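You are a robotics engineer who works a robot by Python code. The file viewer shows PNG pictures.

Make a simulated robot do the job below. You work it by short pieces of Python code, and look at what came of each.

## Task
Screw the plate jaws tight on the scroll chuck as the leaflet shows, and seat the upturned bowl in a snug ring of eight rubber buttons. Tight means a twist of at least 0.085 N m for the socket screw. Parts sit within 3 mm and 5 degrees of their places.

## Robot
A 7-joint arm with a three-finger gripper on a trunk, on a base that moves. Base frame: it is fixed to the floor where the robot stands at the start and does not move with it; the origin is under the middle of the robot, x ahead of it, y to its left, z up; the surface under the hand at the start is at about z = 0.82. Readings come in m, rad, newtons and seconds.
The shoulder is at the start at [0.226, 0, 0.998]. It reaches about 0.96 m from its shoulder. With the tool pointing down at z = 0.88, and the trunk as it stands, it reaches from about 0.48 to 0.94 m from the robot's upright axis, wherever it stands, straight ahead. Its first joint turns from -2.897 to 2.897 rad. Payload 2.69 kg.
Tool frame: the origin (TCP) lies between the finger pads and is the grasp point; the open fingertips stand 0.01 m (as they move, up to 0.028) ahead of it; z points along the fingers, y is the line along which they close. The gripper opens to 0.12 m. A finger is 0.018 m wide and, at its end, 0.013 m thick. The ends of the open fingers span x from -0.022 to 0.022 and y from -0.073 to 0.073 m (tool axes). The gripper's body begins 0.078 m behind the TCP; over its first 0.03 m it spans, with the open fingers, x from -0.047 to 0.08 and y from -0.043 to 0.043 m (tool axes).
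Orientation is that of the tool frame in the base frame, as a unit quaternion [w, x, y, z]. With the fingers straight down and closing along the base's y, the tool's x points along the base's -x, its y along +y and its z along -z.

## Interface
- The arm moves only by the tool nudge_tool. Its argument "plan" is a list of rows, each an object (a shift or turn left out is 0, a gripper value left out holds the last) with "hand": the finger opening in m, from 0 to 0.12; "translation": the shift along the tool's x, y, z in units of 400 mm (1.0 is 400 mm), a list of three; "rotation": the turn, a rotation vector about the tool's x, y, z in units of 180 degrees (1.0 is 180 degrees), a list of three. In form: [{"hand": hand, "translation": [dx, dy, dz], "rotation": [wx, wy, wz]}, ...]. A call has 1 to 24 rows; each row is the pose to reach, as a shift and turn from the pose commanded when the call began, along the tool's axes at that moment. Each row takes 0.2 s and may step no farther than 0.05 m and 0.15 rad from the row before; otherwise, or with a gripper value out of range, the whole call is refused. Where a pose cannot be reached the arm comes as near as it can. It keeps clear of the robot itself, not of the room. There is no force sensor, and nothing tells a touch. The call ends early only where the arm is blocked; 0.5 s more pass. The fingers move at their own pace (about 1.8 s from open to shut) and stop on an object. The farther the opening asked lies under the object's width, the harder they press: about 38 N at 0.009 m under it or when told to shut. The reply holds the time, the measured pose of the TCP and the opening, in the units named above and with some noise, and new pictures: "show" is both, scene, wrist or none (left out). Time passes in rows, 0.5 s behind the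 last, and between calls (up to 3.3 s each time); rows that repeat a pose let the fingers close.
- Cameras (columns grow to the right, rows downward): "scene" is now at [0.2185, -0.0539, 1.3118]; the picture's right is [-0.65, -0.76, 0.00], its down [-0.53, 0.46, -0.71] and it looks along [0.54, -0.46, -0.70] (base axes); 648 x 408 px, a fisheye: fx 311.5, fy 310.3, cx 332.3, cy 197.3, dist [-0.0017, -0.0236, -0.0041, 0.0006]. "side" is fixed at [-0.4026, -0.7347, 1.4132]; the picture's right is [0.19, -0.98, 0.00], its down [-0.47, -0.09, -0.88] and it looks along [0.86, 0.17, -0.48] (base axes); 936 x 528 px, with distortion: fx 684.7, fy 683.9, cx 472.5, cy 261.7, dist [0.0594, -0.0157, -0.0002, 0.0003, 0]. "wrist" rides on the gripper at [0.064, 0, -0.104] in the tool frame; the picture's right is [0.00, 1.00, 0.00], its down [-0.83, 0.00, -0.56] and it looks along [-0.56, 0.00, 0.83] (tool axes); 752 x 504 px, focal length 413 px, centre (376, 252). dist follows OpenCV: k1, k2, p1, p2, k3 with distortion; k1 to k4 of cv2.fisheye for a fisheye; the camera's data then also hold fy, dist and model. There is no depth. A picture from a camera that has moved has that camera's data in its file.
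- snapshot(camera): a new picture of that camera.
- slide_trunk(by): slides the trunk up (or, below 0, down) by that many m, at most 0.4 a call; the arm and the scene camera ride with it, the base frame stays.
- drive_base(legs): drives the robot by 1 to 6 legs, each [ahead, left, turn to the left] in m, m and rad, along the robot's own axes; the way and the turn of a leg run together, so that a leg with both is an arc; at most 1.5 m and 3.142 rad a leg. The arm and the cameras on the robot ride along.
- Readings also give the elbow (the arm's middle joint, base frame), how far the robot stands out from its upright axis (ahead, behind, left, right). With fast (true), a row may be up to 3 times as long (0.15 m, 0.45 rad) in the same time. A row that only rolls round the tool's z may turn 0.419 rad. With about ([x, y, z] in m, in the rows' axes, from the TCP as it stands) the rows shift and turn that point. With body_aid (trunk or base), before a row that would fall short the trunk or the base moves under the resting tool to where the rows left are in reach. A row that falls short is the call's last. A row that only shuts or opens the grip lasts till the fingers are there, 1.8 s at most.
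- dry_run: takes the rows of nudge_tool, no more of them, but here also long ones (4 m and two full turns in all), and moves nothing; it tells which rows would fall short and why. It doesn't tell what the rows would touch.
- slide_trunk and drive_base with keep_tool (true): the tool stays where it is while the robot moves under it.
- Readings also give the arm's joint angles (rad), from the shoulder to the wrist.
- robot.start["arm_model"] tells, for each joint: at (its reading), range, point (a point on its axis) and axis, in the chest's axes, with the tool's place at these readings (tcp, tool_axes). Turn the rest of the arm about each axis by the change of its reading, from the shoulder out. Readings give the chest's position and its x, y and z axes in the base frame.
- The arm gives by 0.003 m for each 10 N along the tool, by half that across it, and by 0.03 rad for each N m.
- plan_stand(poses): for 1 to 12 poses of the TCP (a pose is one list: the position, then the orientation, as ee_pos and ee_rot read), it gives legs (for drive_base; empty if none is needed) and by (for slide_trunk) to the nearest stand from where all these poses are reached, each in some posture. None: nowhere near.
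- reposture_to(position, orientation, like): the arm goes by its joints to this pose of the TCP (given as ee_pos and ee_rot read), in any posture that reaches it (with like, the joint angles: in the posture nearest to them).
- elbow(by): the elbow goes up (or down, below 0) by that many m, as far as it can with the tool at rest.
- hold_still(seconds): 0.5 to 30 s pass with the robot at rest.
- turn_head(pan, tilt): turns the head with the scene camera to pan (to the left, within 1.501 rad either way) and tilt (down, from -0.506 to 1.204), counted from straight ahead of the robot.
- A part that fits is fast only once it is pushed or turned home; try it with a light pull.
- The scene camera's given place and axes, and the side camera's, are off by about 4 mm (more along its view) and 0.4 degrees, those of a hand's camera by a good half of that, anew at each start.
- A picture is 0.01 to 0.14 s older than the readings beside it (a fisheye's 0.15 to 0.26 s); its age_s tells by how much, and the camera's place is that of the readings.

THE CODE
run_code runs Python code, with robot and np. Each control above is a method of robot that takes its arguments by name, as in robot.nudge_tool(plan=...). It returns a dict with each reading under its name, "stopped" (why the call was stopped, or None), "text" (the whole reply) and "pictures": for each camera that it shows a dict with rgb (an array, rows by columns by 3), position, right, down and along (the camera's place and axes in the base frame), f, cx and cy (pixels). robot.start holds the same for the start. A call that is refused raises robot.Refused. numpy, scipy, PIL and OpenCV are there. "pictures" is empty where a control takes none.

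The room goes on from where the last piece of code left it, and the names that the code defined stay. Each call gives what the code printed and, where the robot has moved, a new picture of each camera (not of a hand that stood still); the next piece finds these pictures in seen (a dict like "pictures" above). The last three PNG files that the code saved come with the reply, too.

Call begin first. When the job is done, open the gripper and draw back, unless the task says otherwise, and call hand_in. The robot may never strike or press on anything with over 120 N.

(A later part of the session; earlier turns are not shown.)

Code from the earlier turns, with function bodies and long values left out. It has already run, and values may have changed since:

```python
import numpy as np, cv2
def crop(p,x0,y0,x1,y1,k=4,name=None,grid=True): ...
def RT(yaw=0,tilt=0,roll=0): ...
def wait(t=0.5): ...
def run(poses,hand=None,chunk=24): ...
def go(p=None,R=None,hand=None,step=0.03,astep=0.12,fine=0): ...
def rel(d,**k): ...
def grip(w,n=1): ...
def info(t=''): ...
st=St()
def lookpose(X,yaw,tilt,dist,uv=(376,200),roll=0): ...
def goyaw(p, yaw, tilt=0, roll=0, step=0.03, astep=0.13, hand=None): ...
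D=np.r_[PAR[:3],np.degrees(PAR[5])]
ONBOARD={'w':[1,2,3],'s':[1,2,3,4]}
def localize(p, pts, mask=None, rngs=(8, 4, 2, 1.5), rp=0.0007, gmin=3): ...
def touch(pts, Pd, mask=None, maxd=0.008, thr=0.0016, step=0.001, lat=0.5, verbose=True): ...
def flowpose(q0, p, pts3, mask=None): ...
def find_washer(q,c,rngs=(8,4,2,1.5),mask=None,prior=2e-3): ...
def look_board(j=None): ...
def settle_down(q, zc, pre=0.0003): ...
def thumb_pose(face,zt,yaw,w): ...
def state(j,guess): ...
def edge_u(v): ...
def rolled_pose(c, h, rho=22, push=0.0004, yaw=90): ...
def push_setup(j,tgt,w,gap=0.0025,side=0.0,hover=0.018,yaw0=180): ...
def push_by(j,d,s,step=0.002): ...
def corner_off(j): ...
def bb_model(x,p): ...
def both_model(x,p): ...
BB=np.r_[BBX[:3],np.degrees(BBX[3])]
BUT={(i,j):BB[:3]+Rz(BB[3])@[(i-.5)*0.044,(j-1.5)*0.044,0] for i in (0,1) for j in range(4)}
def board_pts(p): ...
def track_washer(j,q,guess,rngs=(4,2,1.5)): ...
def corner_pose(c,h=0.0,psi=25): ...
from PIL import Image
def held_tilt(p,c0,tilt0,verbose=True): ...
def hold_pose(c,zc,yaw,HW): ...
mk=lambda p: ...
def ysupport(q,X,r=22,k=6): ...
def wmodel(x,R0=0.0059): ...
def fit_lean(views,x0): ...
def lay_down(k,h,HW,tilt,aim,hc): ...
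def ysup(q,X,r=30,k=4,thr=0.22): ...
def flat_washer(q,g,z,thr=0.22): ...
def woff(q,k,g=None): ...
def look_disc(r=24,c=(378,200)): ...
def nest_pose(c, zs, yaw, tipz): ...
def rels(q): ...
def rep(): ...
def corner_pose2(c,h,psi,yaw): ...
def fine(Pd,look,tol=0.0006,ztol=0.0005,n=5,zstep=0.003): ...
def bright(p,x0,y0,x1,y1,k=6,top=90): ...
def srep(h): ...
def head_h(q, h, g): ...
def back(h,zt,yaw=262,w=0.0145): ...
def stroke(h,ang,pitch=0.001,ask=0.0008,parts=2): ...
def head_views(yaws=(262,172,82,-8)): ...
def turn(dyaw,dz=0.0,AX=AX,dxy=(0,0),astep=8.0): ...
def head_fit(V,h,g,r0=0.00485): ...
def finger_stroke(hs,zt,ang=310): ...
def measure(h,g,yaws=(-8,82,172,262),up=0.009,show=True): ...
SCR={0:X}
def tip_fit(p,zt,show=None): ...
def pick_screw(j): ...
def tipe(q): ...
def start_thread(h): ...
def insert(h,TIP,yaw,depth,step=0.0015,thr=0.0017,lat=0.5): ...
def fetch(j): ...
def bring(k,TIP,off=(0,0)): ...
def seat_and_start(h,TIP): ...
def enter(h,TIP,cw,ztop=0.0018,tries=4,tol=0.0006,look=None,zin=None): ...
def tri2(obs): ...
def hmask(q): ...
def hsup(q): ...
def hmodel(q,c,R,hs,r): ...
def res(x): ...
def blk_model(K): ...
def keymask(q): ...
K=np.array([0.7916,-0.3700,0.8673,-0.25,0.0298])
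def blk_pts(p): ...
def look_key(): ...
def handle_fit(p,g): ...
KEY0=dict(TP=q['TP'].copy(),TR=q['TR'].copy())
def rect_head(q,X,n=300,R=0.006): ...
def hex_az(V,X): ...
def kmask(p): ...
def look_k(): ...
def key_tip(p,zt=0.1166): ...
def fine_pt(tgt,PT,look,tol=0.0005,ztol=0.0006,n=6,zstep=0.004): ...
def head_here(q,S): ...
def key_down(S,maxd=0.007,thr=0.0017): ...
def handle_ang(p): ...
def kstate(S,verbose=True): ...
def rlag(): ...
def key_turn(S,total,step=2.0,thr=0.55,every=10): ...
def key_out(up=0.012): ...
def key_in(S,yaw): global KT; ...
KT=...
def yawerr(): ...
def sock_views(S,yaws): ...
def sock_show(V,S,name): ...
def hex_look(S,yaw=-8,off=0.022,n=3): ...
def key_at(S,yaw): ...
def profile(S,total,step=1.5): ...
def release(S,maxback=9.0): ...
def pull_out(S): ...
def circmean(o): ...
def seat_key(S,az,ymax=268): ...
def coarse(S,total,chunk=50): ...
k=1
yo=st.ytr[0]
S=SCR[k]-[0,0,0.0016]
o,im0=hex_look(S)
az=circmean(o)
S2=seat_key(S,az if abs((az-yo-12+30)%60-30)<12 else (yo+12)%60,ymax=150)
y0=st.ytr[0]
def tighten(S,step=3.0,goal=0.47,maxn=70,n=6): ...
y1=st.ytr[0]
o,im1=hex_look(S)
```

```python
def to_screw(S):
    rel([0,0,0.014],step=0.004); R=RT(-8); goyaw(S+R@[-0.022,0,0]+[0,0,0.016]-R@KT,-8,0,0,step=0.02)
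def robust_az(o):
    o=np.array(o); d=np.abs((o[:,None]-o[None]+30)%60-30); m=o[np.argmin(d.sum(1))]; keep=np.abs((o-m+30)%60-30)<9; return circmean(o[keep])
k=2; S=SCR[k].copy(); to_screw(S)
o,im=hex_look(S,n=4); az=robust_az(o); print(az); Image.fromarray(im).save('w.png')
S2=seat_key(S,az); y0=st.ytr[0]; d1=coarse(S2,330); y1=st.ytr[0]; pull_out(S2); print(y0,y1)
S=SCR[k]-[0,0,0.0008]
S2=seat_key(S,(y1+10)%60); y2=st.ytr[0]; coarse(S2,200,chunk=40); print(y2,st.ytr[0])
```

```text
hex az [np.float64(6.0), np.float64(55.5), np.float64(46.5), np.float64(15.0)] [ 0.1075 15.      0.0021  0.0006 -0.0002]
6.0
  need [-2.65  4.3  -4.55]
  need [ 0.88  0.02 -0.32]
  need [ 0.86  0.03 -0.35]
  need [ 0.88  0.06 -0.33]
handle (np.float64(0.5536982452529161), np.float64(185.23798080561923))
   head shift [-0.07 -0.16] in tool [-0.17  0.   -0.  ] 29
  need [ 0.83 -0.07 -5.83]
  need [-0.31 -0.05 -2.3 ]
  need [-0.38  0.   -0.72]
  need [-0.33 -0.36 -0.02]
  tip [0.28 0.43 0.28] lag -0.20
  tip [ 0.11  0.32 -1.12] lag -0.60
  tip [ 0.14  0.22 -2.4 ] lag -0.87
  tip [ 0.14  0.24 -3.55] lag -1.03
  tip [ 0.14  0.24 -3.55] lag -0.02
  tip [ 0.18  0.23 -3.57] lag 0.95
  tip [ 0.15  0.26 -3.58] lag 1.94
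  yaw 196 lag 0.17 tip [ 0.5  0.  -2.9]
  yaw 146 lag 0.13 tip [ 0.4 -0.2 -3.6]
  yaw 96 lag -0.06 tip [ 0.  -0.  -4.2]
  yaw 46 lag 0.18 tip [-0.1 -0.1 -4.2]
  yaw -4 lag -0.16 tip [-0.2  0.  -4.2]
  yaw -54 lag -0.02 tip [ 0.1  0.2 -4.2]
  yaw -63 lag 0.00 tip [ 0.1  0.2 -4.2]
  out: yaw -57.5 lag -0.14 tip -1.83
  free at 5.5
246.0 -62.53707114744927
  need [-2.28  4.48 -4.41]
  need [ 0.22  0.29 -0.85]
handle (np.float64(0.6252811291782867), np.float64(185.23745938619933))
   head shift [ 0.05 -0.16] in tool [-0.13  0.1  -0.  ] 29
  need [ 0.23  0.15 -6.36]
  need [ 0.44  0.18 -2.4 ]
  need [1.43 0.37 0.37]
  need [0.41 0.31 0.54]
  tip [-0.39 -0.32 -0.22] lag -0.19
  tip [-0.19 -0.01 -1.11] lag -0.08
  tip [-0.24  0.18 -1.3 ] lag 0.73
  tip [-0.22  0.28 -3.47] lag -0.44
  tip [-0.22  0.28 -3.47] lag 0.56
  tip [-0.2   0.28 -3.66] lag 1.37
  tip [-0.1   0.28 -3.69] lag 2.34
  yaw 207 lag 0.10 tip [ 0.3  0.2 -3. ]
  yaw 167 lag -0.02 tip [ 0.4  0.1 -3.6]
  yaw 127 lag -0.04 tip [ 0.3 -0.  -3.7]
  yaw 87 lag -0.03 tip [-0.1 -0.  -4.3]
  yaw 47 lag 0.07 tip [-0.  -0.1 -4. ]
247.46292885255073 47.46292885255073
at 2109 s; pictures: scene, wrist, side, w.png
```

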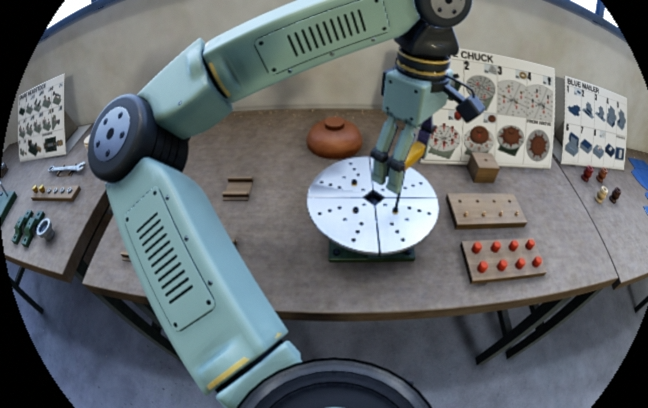

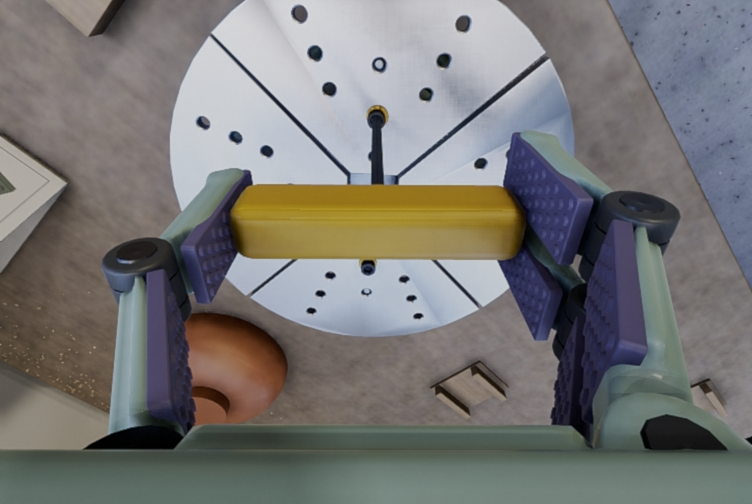

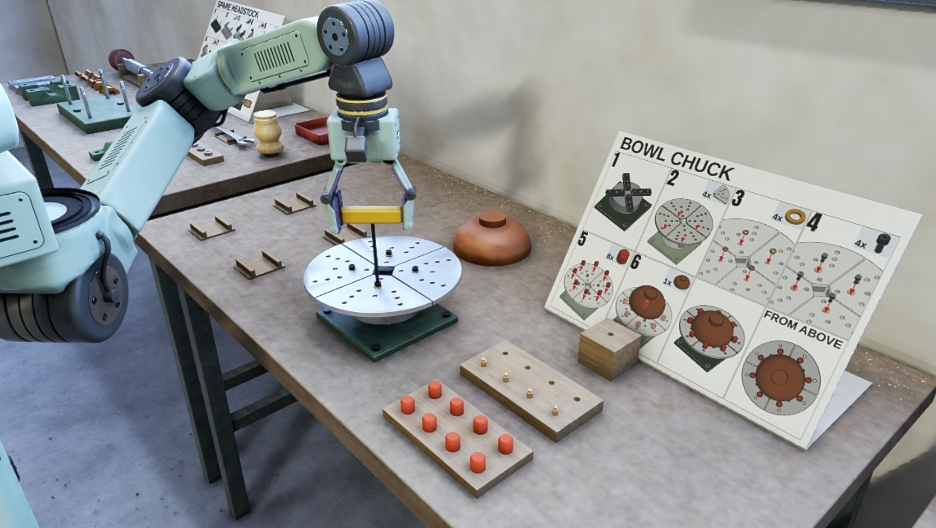

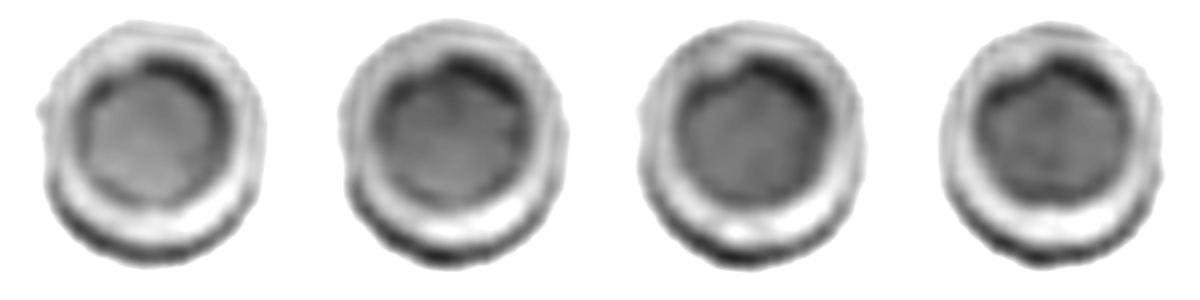

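```python
why=tighten(S2,step=2.5,maxn=48,goal=0.38,n=8)
```

```text
yaw 22 mean 0.20 [ 0.14 -0.01  0.12  0.23  0.34  0.19  0.35  0.04  0.22  0.37] tip [-0.2 -0.1 -3.9] cmd -10.0
  yaw -3 mean 0.25 [0.29 0.17 0.23 0.38 0.12 0.24 0.11 0.26 0.33 0.32] tip [-0.2 -0.  -4.1] cmd -10.1
  yaw -28 mean 0.27 [0.3  0.36 0.39 0.02 0.23 0.5  0.08 0.31 0.11 0.41] tip [-0.1  0.1 -4.2] cmd -10.1
tight yaw -50 [0.41 0.03 0.24 0.6  0.5  0.14 0.56 0.52 0.39 0.38]
at 2147 s; pictures: scene, wrist, side
```

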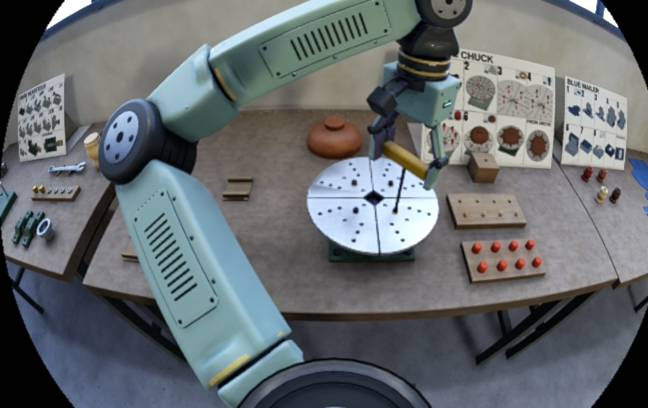

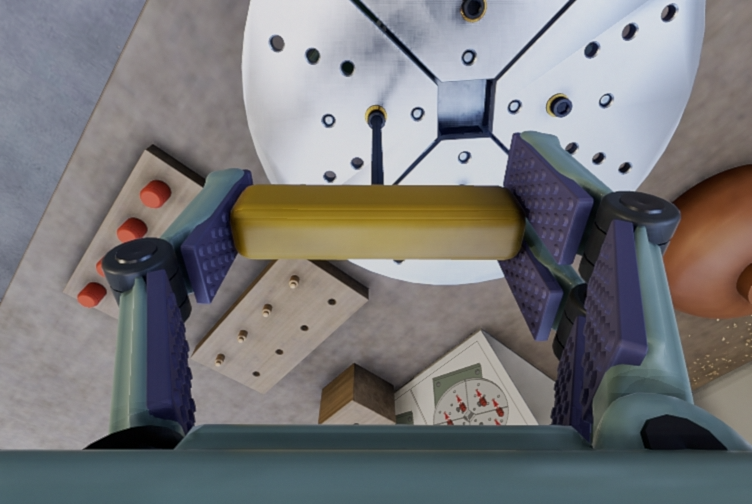

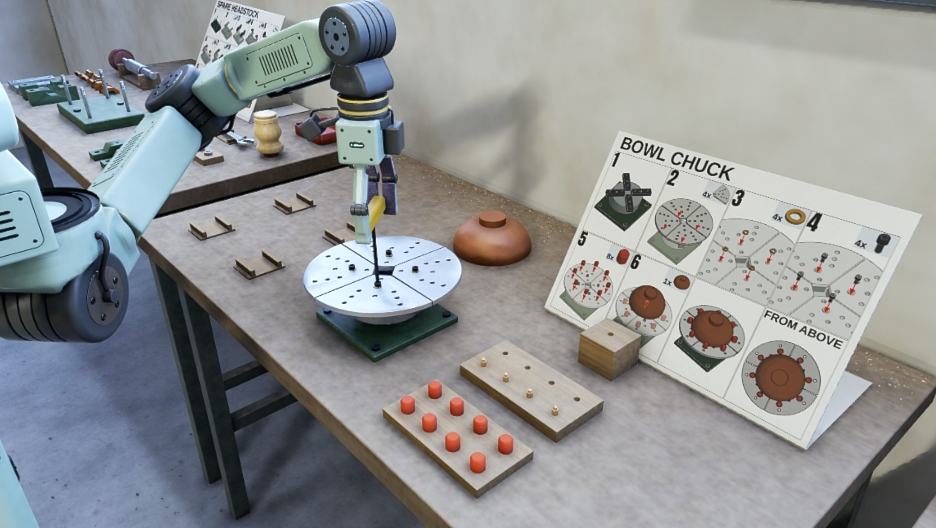

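```python
why=tighten(S2,step=1.5,maxn=7,goal=0.6); y1=st.ytr[0]; pull_out(S2); print('released after',st.ytr[0]-y1); HEX={1:54,2:(st.ytr[0]+11)%60,3:2.5}; print(HEX)
k=0; S=SCR[k].copy(); to_screw(S)
o,im=hex_look(S,n=4); az=robust_az(o); print(az); Image.fromarray(im).save('w.png')
S2=seat_key(S,az); y0=st.ytr[0]; d1=coarse(S2,330); y1=st.ytr[0]; pull_out(S2); print(y0,y1)
S=SCR[k]-[0,0,0.0008]
S2=seat_key(S,(y1+10)%60,ymax=275); y2=st.ytr[0]; coarse(S2,200,chunk=40); print(y2,st.ytr[0])
```

```text
more yaw -61 [0.11 0.42 0.28 0.44 0.38 0.34 0.53]
  out: yaw -55.5 lag -0.01 tip -3.89
  out: yaw -54.0 lag -0.20 tip -3.82
  out: yaw -52.5 lag -0.15 tip -3.21
  out: yaw -51.0 lag -0.10 tip -2.55
  free at 7.7
released after 9.5
{1: 54, 2: np.float64(19.962928852550732), 3: 2.5}
hex az [np.float64(9.0), np.float64(6.0), np.float64(10.5), np.float64(3.0)] [0.2423 3.     0.0021 0.0004 0.    ]
7.137524063301149
  need [-0.83  4.   -6.32]
  need [ 0.15 -0.73 -1.35]
handle (np.float64(0.375585820617693), np.float64(185.2372403448916))
   head shift [ 0.09 -0.05] in tool [-0.01  0.1  -0.  ] 29
  need [ 0.22 -0.76 -6.89]
  need [ 0.07  0.63 -3.17]
  need [0.06 0.68 0.45]
  need [-0.06  0.64  0.68]
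  need [-0.05  0.66  0.66]
  need [-0.13 -0.68 -0.47]
  need [-0.13 -0.67 -0.43]
  need [-0.13 -0.67 -0.43]
  tip [0.16 0.68 0.74] lag -0.19
  tip [ 0.19  0.77 -0.51] lag -0.44
  tip [ 0.36  0.33 -0.81] lag 0.26
  tip [ 0.3   0.38 -2.03] lag 0.04
  tip [ 0.3   0.38 -3.09] lag -0.02
  tip [ 0.3   0.39 -3.1 ] lag 0.97
  tip [ 0.32  0.34 -3.21] lag 1.86
  yaw 197 lag -0.14 tip [-0.2  0.  -4.4]
  yaw 147 lag -0.21 tip [ 0.2 -0.1 -3.9]
  yaw 97 lag -0.41 tip [ 0.1 -0.7 -3.5]
  yaw 47 lag -0.23 tip [-0.6 -0.5 -4.4]
  yaw -3 lag -0.33 tip [-0.7 -0.2 -4.3]
  yaw -44 lag -0.43 tip [-0.5  0.3 -4.5]
  out: yaw -39.4 lag -0.09 tip -1.67
  free at 6.7
247.13752406330116 -44.40191608368353
  need [-0.57  3.95 -4.7 ]
  need [-1.92  0.63 -0.58]
  need [-0.    1.7  -0.37]
  need [ 0.01 -0.78 -1.55]
handle (np.float64(0.4105509557121572), np.float64(185.24426332153953))
   head shift [ 0.08 -0.09] in tool [-0.08  0.08  0.  ] 29
  need [ 0.07 -0.84 -7.06]
  need [ 0.06 -0.73 -3.98]
  need [ 0.08 -0.3   0.64]
  tip [-0.04  0.3  -0.32] lag -0.23
  tip [-0.12  0.61 -1.46] lag -0.37
  tip [-0.09  0.52 -2.16] lag -0.07
  tip [-0.1   0.51 -2.17] lag 0.92
  tip [-0.08  0.51 -3.22] lag 0.86
  tip [-0.1   0.44 -3.19] lag 1.90
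  tip [-0.1   0.41 -3.22] lag 2.87
  yaw 226 lag -0.12 tip [-0.1  0.2 -3.7]
  yaw 186 lag -0.07 tip [-0.1  0.1 -4.1]
  yaw 146 lag 0.19 tip [-0.1 -0.1 -4. ]
  yaw 106 lag 0.14 tip [ 0.1 -0.3 -3.5]
  yaw 66 lag 0.03 tip [-0.3 -0.3 -4. ]
265.59808391631645 65.59808391631645
at 2249 s; pictures: scene, wrist, side, w.png
```

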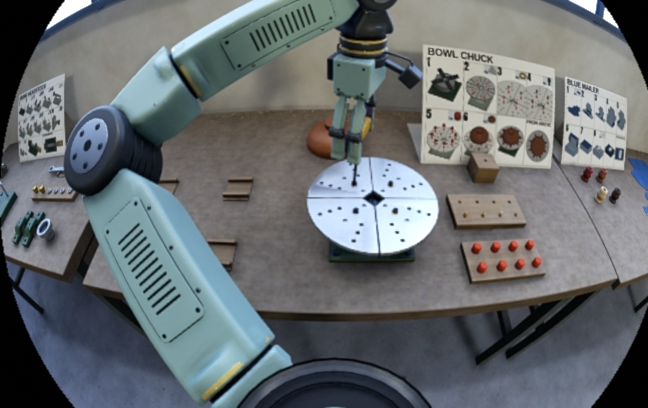

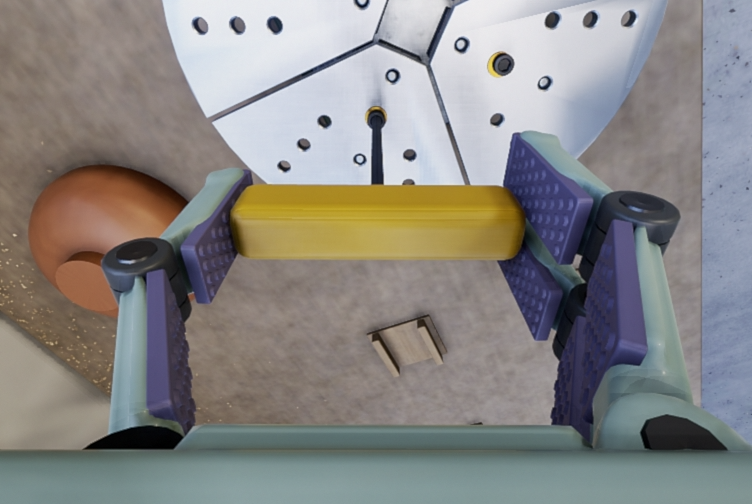

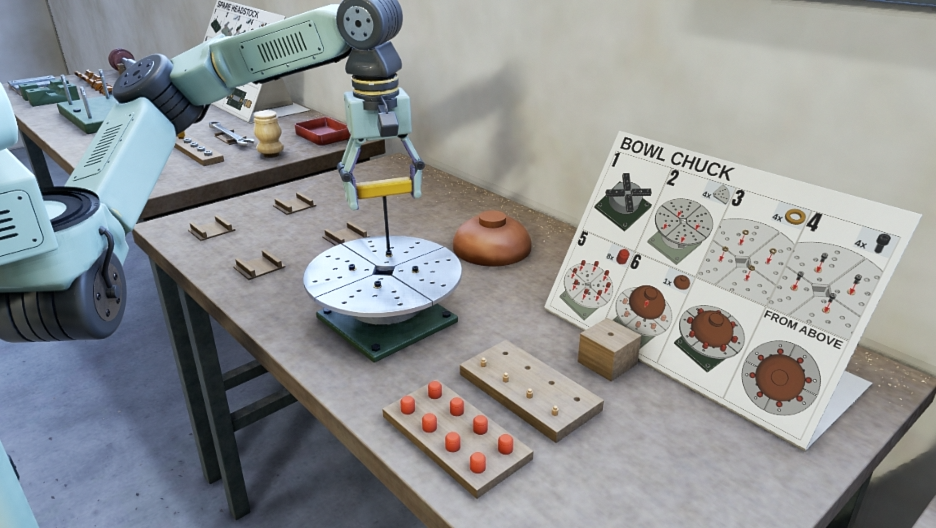

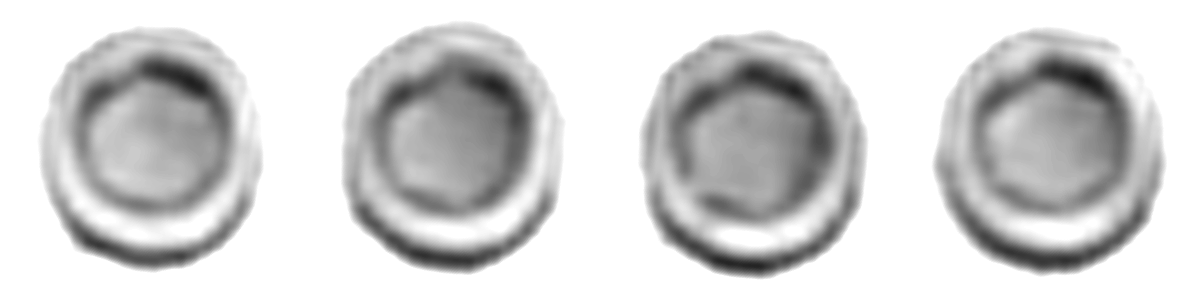

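```python
why=tighten(S2,step=2.5,maxn=48,goal=0.40,n=8)
```

```text
yaw 41 mean 0.20 [ 0.21  0.4  -0.02  0.24  0.26  0.31  0.13  0.31  0.02  0.2 ] tip [-0.7 -0.4 -4.1] cmd -11.6
  yaw 16 mean 0.33 [0.35 0.2  0.53 0.33 0.12 0.49 0.11 0.54 0.34 0.33] tip [-0.8 -0.3 -4. ] cmd -11.6
  yaw -9 mean 0.36 [0.35 0.31 0.3  0.35 0.3  0.26 0.43 0.36 0.48 0.46] tip [-0.9 -0.  -4. ] cmd -11.7
tight yaw -12 [0.31 0.3  0.35 0.3  0.26 0.43 0.36 0.48 0.46 0.57]
at 2281 s; pictures: scene, wrist, side
```

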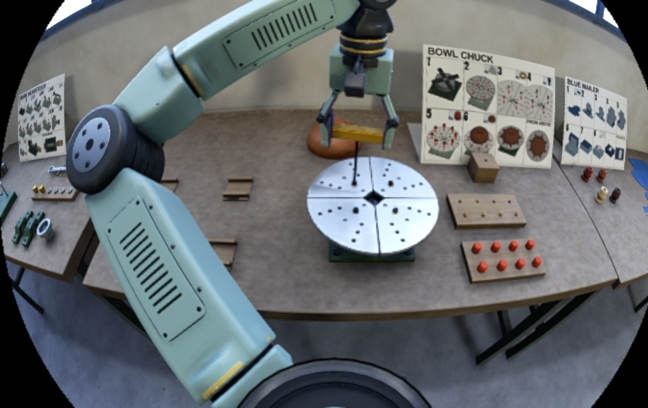

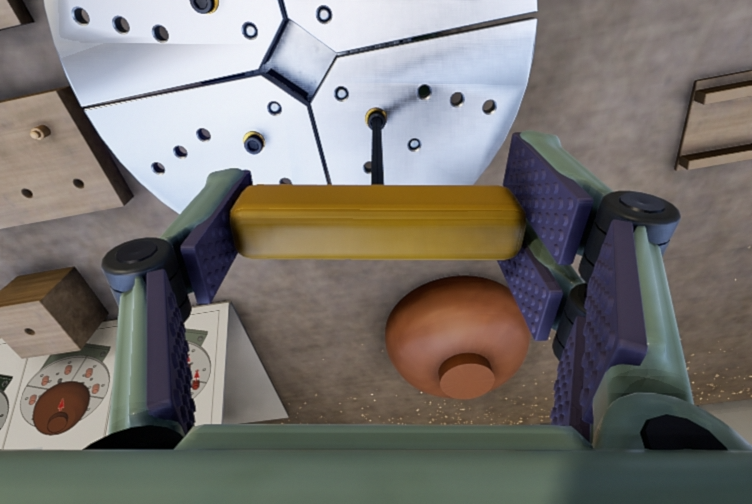

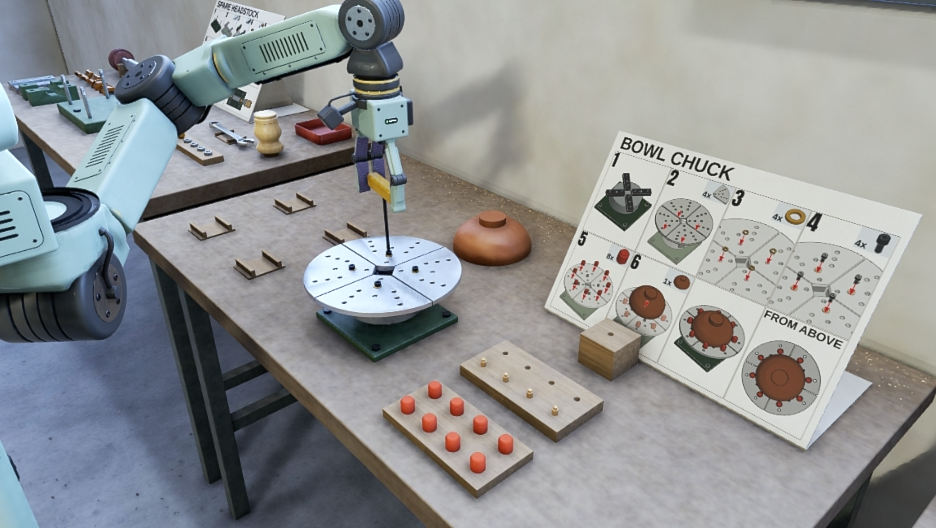

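```python
why=tighten(S2,step=1.5,maxn=8,goal=0.6); y1=st.ytr[0]; pull_out(S2); print('released after',st.ytr[0]-y1); HEX[0]=(st.ytr[0]+11)%60
Z=[]
for i in range(8): turn(-1.3,0,AX=KT); Z.append(yawerr()[1][2])
print('free-air zero',np.round(Z,2),np.mean(Z)); info()
k=3; S=np.r_[SCR[3][:2],D[2]+0.0069]; to_screw(S)
o,im=hex_look(S,n=4); az=robust_az(o); print(az); Image.fromarray(im).save('w.png')
S2=seat_key(S,az,ymax=100); y0=st.ytr[0]; turn(-6,0,AX=KT); why=tighten(S2,step=1.0,maxn=16,goal=0.6); print(y0)
```

```text
more yaw -24 [0.57 0.56 0.45 0.44 0.49 0.5  0.47 0.48]
  out: yaw -18.9 lag 0.41 tip -4.04
  out: yaw -17.4 lag 0.24 tip -3.94
  out: yaw -15.9 lag 0.08 tip -4.00
  out: yaw -14.4 lag -0.17 tip -4.02
  out: yaw -12.9 lag 0.00 tip -3.98
  out: yaw -11.4 lag 0.04 tip -3.65
  out: yaw -9.9 lag -0.11 tip -1.80
  free at 8.0
released after 14.0
free-air zero [-0.05 -0.07 -0.03  0.    0.03  0.05  0.08 -0.22] -0.027296151324332336
 p [ 0.6571 -0.0391  1.0403] err(mm) [ 3.03 -8.48  6.14] yaw -20.47 z [-0.0042  0.0014 -1.    ] rerr [ 0.08  0.24 -0.17] w 0.0848 q [-0.86   1.922  1.11   1.752  1.112  1.929  2.449]
hex az [np.float64(6.0), np.float64(0.0), np.float64(55.5), np.float64(12.0)] [ 0.1543 12.      0.0021  0.0006  0.0002]
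5.999999999999999
  need [-0.19  7.36 -5.33]
  need [-0.32 -0.4  -1.03]
handle (np.float64(0.11919682371595133), np.float64(185.46764774682148))
   head shift [-0.05  0.08] in tool [-0.05  0.08  0.  ] 29
  need [-0.35 -0.32 -6.55]
  need [-0.41 -0.2  -2.6 ]
  need [-0.53 -0.35  0.06]
  need [-0.53 -0.33  0.01]
  need [-0.53 -0.34  0.02]
  need [ 0.42 -0.32  0.18]
  tip [-0.88  0.21 -0.04] lag -0.36
  tip [-0.63 -0.13 -0.73] lag -0.05
  tip [-0.61 -0.27 -0.79] lag 0.89
  tip [-0.34 -0.67 -2.98] lag -0.30
  tip [-0.34 -0.67 -3.03] lag 0.65
  tip [-0.29 -0.64 -3.61] lag 1.07
  tip [-0.32 -0.65 -3.58] lag 2.10
  yaw 50 mean 0.07 [ 0.11  0.09  0.03  0.07  0.12  0.08  0.1   0.16 -0.05 -0.01] tip [-0.3 -0.6 -3.6] cmd -9.6
more yaw 44 [ 0.1   0.16 -0.05 -0.01 -0.02  0.1   0.26  0.51  0.18  0.43]
66.0
at 2349 s; pictures: scene, wrist, side, w.png
```

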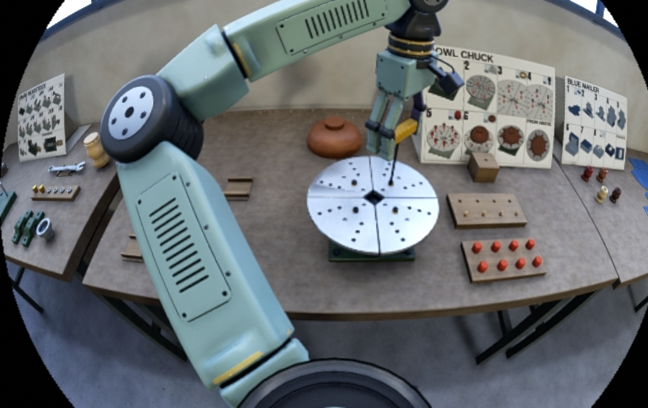

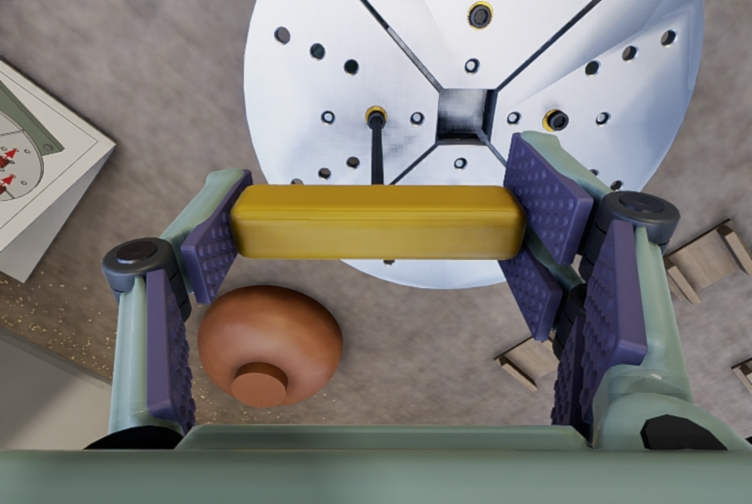

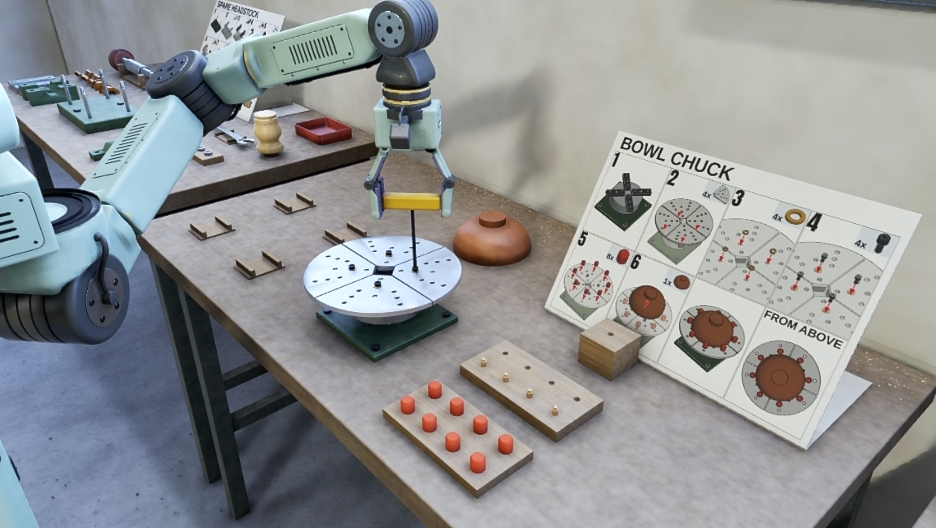

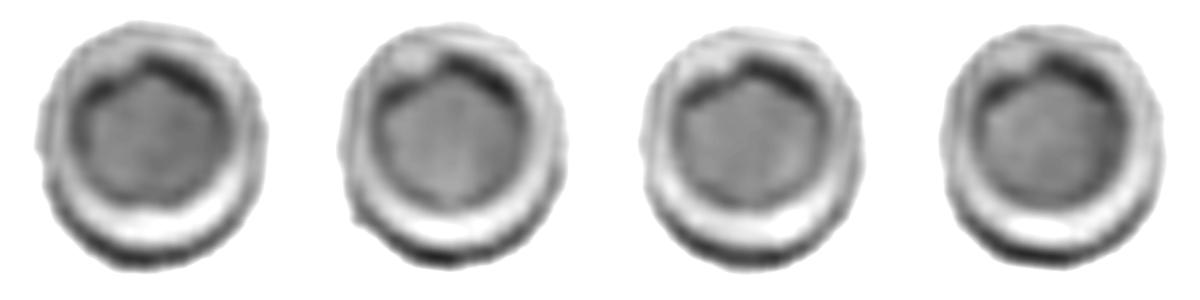

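```python
why=tighten(S2,step=0.7,maxn=8,goal=0.7); y1=st.ytr[0]; pull_out(S2); print('released after',st.ytr[0]-y1, 'at',st.ytr[0])
rel([0,0,0.02],step=0.005)
def resync(look=None):
    P=[]
    for i in range(3): wait(); P.append(look()['TP'] if look else st.p.copy())
    d=np.mean(P,0)-st.cp; print('resync',np.round(d*1e3,2)); st.cp=st.cp+d
info(); resync(look_k); info()
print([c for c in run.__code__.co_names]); 
```

```text
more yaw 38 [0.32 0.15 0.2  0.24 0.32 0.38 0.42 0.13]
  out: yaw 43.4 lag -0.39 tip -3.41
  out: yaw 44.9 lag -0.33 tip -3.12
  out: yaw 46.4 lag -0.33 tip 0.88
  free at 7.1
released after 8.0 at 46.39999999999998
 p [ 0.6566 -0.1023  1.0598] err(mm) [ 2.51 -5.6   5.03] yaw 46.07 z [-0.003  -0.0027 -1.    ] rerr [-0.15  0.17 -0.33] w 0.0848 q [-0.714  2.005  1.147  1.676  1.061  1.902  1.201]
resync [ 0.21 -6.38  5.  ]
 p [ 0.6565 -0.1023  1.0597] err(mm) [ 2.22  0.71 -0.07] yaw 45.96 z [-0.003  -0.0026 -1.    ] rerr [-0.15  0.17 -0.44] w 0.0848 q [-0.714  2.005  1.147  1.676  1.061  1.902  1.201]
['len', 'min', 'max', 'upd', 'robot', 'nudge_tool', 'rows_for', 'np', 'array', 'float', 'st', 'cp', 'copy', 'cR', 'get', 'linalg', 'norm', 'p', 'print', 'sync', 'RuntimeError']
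at 2368 s; pictures: scene, wrist, side
```

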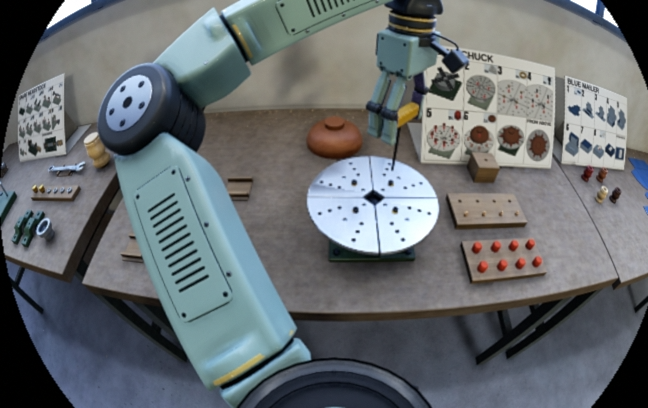

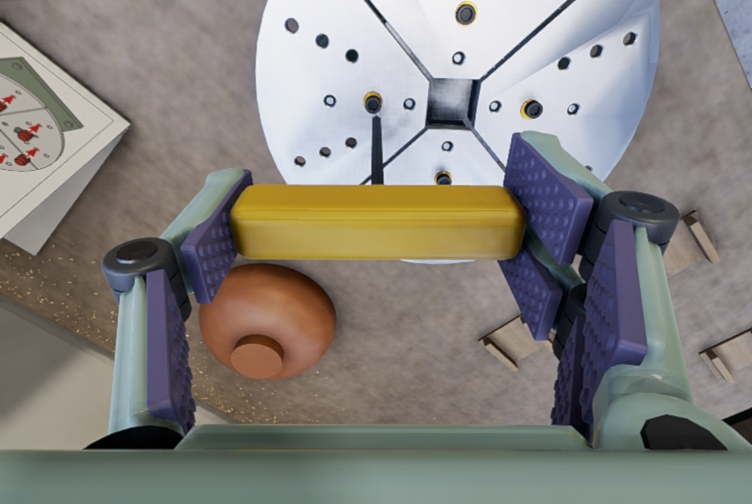

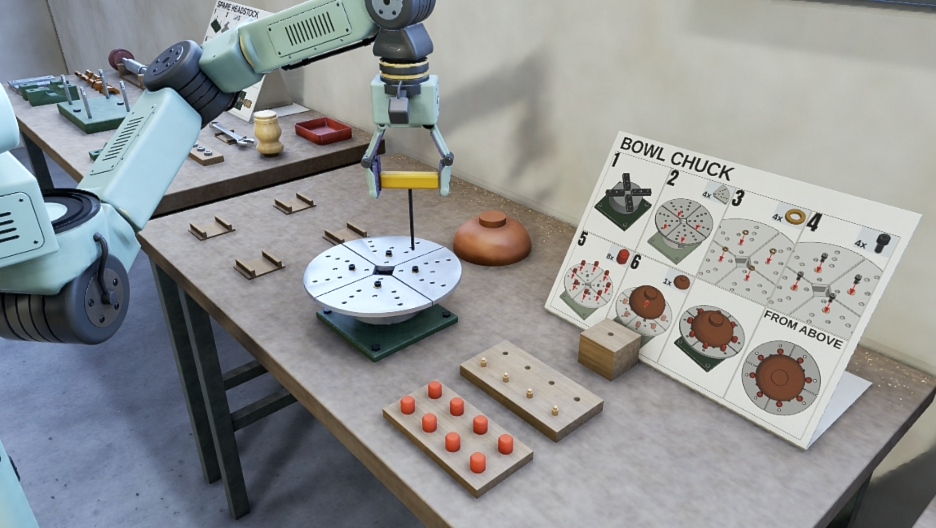

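```python
import inspect
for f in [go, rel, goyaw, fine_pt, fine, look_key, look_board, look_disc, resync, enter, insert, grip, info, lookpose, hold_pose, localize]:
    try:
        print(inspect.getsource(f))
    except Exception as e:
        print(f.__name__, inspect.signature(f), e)
info()
print(K, KEY0, KT)
print(BB, BUT, ONBOARD)
```

```text
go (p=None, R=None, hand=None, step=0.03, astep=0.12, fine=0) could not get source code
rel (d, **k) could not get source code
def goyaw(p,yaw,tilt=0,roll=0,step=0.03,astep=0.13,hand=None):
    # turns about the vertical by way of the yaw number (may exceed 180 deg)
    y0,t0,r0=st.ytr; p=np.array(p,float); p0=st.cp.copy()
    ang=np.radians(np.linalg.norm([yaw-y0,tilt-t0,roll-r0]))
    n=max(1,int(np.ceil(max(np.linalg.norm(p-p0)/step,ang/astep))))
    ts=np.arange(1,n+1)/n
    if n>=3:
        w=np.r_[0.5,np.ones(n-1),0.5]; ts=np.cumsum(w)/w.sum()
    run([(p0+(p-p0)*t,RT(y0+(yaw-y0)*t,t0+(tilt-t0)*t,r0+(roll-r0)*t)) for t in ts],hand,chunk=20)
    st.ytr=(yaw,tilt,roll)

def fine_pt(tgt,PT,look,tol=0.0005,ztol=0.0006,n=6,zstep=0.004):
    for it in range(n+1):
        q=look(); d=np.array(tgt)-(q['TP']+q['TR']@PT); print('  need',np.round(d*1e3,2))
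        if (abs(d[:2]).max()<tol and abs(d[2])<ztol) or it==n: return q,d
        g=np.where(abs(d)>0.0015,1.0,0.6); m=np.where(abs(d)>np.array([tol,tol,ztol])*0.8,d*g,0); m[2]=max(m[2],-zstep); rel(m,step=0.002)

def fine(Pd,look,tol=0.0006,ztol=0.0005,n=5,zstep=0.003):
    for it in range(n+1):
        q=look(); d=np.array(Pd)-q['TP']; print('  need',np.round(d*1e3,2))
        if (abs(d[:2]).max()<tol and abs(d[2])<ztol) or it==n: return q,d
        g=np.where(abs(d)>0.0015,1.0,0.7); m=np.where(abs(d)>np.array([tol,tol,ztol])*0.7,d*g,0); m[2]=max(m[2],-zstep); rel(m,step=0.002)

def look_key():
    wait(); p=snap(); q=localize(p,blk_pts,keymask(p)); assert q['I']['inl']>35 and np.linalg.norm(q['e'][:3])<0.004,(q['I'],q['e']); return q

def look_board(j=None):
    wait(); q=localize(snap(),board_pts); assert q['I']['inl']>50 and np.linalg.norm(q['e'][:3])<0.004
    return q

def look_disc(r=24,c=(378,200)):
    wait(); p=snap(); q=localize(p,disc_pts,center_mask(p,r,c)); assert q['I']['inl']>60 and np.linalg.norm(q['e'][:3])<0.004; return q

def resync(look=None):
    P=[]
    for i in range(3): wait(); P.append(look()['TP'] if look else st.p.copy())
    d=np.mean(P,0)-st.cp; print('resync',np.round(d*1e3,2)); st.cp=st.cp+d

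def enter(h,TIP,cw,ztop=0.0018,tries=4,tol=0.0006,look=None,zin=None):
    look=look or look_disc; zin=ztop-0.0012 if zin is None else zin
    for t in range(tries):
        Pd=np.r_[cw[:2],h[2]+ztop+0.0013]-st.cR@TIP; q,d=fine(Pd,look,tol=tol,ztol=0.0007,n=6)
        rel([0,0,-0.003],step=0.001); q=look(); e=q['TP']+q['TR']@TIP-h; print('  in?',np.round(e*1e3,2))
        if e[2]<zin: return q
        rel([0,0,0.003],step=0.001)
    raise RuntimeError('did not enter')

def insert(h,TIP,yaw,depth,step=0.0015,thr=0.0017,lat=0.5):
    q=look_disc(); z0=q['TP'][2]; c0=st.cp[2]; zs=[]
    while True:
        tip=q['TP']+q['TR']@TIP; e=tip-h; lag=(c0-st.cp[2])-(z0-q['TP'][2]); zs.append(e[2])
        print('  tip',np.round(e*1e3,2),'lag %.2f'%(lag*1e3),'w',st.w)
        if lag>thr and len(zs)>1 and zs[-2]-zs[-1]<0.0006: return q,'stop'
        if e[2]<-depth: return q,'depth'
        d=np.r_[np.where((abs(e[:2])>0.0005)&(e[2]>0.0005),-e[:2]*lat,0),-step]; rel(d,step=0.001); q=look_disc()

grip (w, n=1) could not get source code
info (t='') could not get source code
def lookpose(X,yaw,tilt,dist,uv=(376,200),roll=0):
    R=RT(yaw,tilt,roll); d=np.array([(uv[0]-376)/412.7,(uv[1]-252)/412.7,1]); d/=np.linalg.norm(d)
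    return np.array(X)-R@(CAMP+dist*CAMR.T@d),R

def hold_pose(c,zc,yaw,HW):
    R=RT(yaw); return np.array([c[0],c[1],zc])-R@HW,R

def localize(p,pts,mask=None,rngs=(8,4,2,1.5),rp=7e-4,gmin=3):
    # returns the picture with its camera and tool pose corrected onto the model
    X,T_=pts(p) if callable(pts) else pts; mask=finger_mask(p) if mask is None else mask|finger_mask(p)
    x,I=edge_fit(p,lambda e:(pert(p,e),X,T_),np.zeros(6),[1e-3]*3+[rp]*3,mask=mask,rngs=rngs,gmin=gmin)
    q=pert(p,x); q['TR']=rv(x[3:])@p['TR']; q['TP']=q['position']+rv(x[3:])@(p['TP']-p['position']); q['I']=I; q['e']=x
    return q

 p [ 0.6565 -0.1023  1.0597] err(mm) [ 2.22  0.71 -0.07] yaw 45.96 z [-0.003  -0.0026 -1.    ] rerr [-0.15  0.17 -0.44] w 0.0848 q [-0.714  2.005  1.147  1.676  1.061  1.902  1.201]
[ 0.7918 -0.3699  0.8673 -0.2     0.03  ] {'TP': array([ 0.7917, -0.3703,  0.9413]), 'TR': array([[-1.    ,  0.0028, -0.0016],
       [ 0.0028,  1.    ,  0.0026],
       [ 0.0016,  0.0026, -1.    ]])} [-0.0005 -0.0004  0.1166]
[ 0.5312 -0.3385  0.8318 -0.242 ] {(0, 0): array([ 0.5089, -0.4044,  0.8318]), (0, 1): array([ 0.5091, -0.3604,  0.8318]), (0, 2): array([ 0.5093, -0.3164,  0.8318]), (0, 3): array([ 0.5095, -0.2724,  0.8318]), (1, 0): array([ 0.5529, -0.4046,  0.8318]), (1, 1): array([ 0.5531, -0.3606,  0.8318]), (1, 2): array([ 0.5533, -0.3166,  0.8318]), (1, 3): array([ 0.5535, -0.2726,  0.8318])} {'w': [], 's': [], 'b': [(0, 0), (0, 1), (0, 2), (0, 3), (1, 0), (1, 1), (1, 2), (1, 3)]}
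at 2368 s; pictures: none, as the robot has not moved
```

```python
goyaw([0.66,-0.12,1.075],30,step=0.02)
goyaw([0.72,-0.30,1.075],-0.2,step=0.025); wait(); info()
go([0.76,-0.355,1.02],step=0.02); wait(); info()
go([0.792,-0.37,1.0],step=0.01); wait(); info()
q=look_key(); print(q['I'],q['e'],q['TP'], q['TP']+q['TR']@KT)
```

```text
p [ 0.7211 -0.3008  1.0753] err(mm) [ 1.09 -0.82  0.3 ] yaw -0.07 z [ 0.0013  0.0025 -1.    ] rerr [ 0.14 -0.07  0.13] w 0.0848 q [-0.026  2.007  1.328  1.047  1.292  1.984  2.019]
 p [ 0.7615 -0.3563  1.019 ] err(mm) [ 1.51 -1.26 -1.  ] yaw -0.07 z [ 0.0032  0.0032 -1.    ] rerr [ 0.18 -0.18  0.13] w 0.0848 q [0.182 1.932 1.445 0.778 1.4   1.913 2.138]
 p [ 0.7951 -0.3683  1.0012] err(mm) [3.1  1.75 1.2 ] yaw -0.07 z [ 0.  0. -1.] rerr [0.   0.   0.13] w 0.0848 q [0.382 1.908 1.527 0.382 1.482 1.899 2.365]
{'n': 104, 'nok': 107, 'inl': 99, 'med': 0.24805013386197594, 'sd': array([0.0002, 0.0002, 0.0003, 0.0007, 0.0007, 0.0007]), 'tgt': array([[329.298 , 155.6815],
       [334.27  , 156.301 ],
       [339.2496, 155.9079],
       [344.2242, 155.9557],
       [349.1968, 156.1143],
       [354.17  , 156.0726],
       [359.1455, 155.625 ],
       [364.1155, 155.6917],
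       [369.0833, 155.888 ],
       [383.985 , 155.8911],
       [388.9488, 156.0334],
       [393.9126, 156.0454],
       [398.8749, 156.0935],
       [403.8363, 156.1187],
       [408.7956, 156.2644],
       [413.7567, 156.0717],
       [418.7168, 155.8598],
       [423.4469, 151.5452],
       [424.3693, 146.7293],
       [424.9112, 141.817 ],
       [425.368 , 136.8298],
       [425.5844, 131.7543],
       [425.8574, 126.6121],
       [426.4214, 121.4201],
       [426.9387, 116.1504],
       [427.2024, 110.7852],
       [427.7312, 105.3634],
       [428.31  ,  99.8665],
       [428.7305,  94.2766],
       [429.2298,  88.6103],
       [429.6182,  82.8511],
       [429.7418,  76.985 ],
       [430.2345,  71.0596],
       [430.6972,  65.0417],
       [431.0943,  58.9265],
       [431.3779,  52.7082],
       [426.526 ,  45.9828],
       [420.8033,  45.8267],
       [415.0775,  45.8131],
       [409.3509,  45.7427],
       [403.6231,  45.644 ],
       [397.8926,  45.6534],
       [392.1599,  45.7275],
       [386.4279,  45.5966],
       [380.6921,  45.6883],
       [374.9546,  45.7861],
       [369.2166,  45.8016],
       [363.4773,  45.7978],
       [357.7365,  45.7943],
       [351.9943,  45.7854],
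       [346.2501,  45.8186],
       [340.505 ,  45.8011],
       [334.7573,  45.883 ],
       [329.0207,  44.8185],
       [323.2686,  45.0266],
       [317.6035,  51.5146],
       [318.3066,  57.723 ],
       [318.5728,  63.8637],
       [318.9154,  69.9071],
       [319.2649,  75.8595],
       [319.5454,  81.7277],
       [320.0225,  87.4972],
       [320.5486,  93.179 ],
       [321.0836,  98.7775],
       [321.3633, 104.3107],
       [321.4557, 109.7762],
       [321.717 , 115.1536],
       [322.0836, 120.4486],
       [322.5047, 125.6659],
       [323.147 , 130.7967],
       [323.2003, 135.8925],
       [323.7451, 140.8882],
       [323.412 , 145.8695],
       [323.514 , 150.7571],
       [320.0306,  43.0762],
       [321.3327,  41.8519],
       [322.1353,  40.3161],
       [323.1207,  39.0133],
       [324.1648,  37.8386],
       [325.1149,  36.6643],
       [326.013 ,  35.5201],
       [430.7019,  45.9002],
       [429.9531,  44.0749],
       [428.8809,  42.6139],
       [427.8817,  41.1865],
       [426.5901,  40.0866],
       [425.6758,  38.7606],
       [424.6584,  37.5972],
       [423.7621,  36.4085],
       [331.0723,  34.3758],
       [337.3176,  34.9655],
       [343.5658,  35.1501],
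       [349.8168,  34.9179],
       [356.0701,  34.3292],
       [362.3134,  34.4716],
       [368.5553,  34.5761],
       [374.7971,  34.544 ],
       [381.036 ,  34.6062],
       [387.2752,  34.4805],
       [393.5118,  34.4347],
       [399.7441,  34.6128],
       [405.9784,  34.4571],
       [412.2077,  34.584 ],
       [418.4368,  34.5779]]), 'r': array([-0.1112, -0.6881, -0.2524, -0.2576, -0.3736, -0.2893,  0.2008,  0.1767,  0.023 ,  0.1475,  0.0477,  0.0781,  0.0725,  0.0898, -0.0134,  0.2218,  0.4761,  0.6064,  0.0614, -0.0969, -0.1644,  0.0147,  0.1425,
       -0.0159, -0.1218,  0.0326, -0.0729, -0.2223, -0.2068, -0.2639, -0.2032,  0.1299,  0.0996,  0.1063,  0.1861,  0.387 , -0.3601, -0.4529, -0.4031, -0.4102, -0.4455, -0.3727, -0.2352, -0.3026, -0.1475,  0.0138,
        0.0927,  0.1524,  0.2124,  0.2671,  0.3638,  0.4098,  0.5553, -0.4457, -0.1739, -0.2915,  0.0282, -0.0841, -0.1141, -0.1317, -0.2128, -0.0917,  0.0837,  0.2731,  0.2117, -0.0324, -0.1026, -0.0625,  0.0366,
        0.3619,  0.1015,  0.3378, -0.3012, -0.5002,  0.6744,  0.9194,  0.5799,  0.5291,  0.6043,  0.6066,  0.5874, -0.8825, -0.3044, -0.2075, -0.0754, -0.3771, -0.2437, -0.2931, -0.2327,  0.0341, -0.4849, -0.5988,
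       -0.2959,  0.3635,  0.2917,  0.2578,  0.3605,  0.3688,  0.5651,  0.6815,  0.5738,  0.8001,  0.7436,  0.8201]), 'idx': array([  0,   1,   2,   3,   4,   5,   6,   7,   8,  11,  12,  13,  14,  15,  16,  17,  18,  19,  20,  21,  22,  23,  24,  25,  26,  27,  28,  29,  30,  31,  32,  33,  34,  35,  36,  37,  38,  39,  40,  41,  42,  43,
        44,  45,  46,  47,  48,  49,  50,  51,  52,  53,  54,  55,  56,  57,  58,  59,  60,  61,  62,  63,  64,  65,  66,  67,  68,  69,  70,  71,  72,  73,  74,  75,  77,  78,  79,  80,  81,  82,  83,  84,  85,  86,
        87,  88,  89,  90,  91,  92,  93,  94,  95,  96,  97,  98,  99, 100, 101, 102, 103, 104, 105, 106])} [ 0.0009  0.0014  0.0009  0.0002 -0.0001 -0.0002] [ 0.7938 -0.369   1.0013] [ 0.7943 -0.3692  0.8847]
at 2376 s; pictures: scene, wrist, side
```

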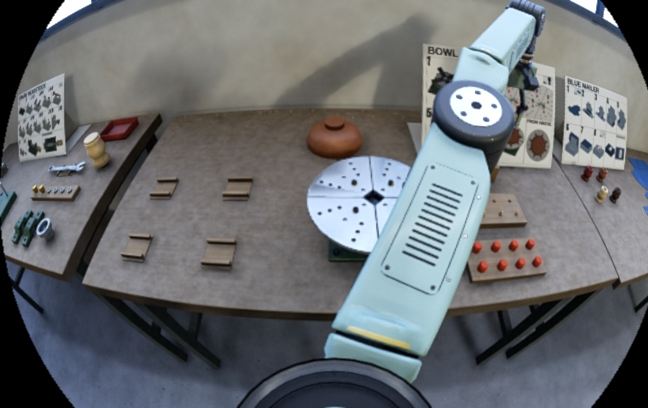

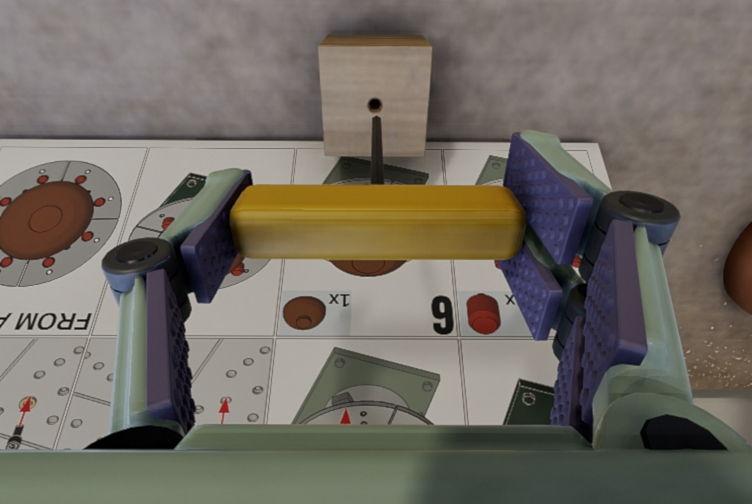

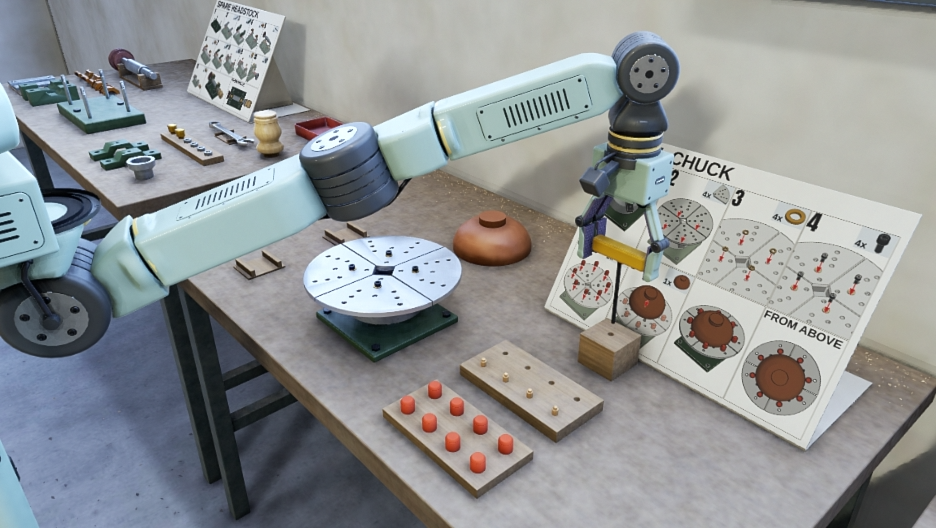

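```python
resync(look_key)
q,d=fine_pt(np.r_[K[:2],K[2]+0.004],KT,look_key,tol=0.0008,ztol=0.001,n=7,zstep=0.006)
print(q['TP'],q['TP']+q['TR']@KT)
crop(q,300,20,460,200,4,'a.png')
```

```text
resync [1.78 0.98 1.32]
  need [ -2.52  -0.76 -13.4 ]
  need [ 1.75 -0.17 -5.77]
  need [-0.51  0.84 -0.53]
  need [-0.58 -0.12 -0.13]
[ 0.792  -0.3696  0.988 ] [ 0.7924 -0.3698  0.8714]
at 2385 s; pictures: scene, wrist, side, a.png
```

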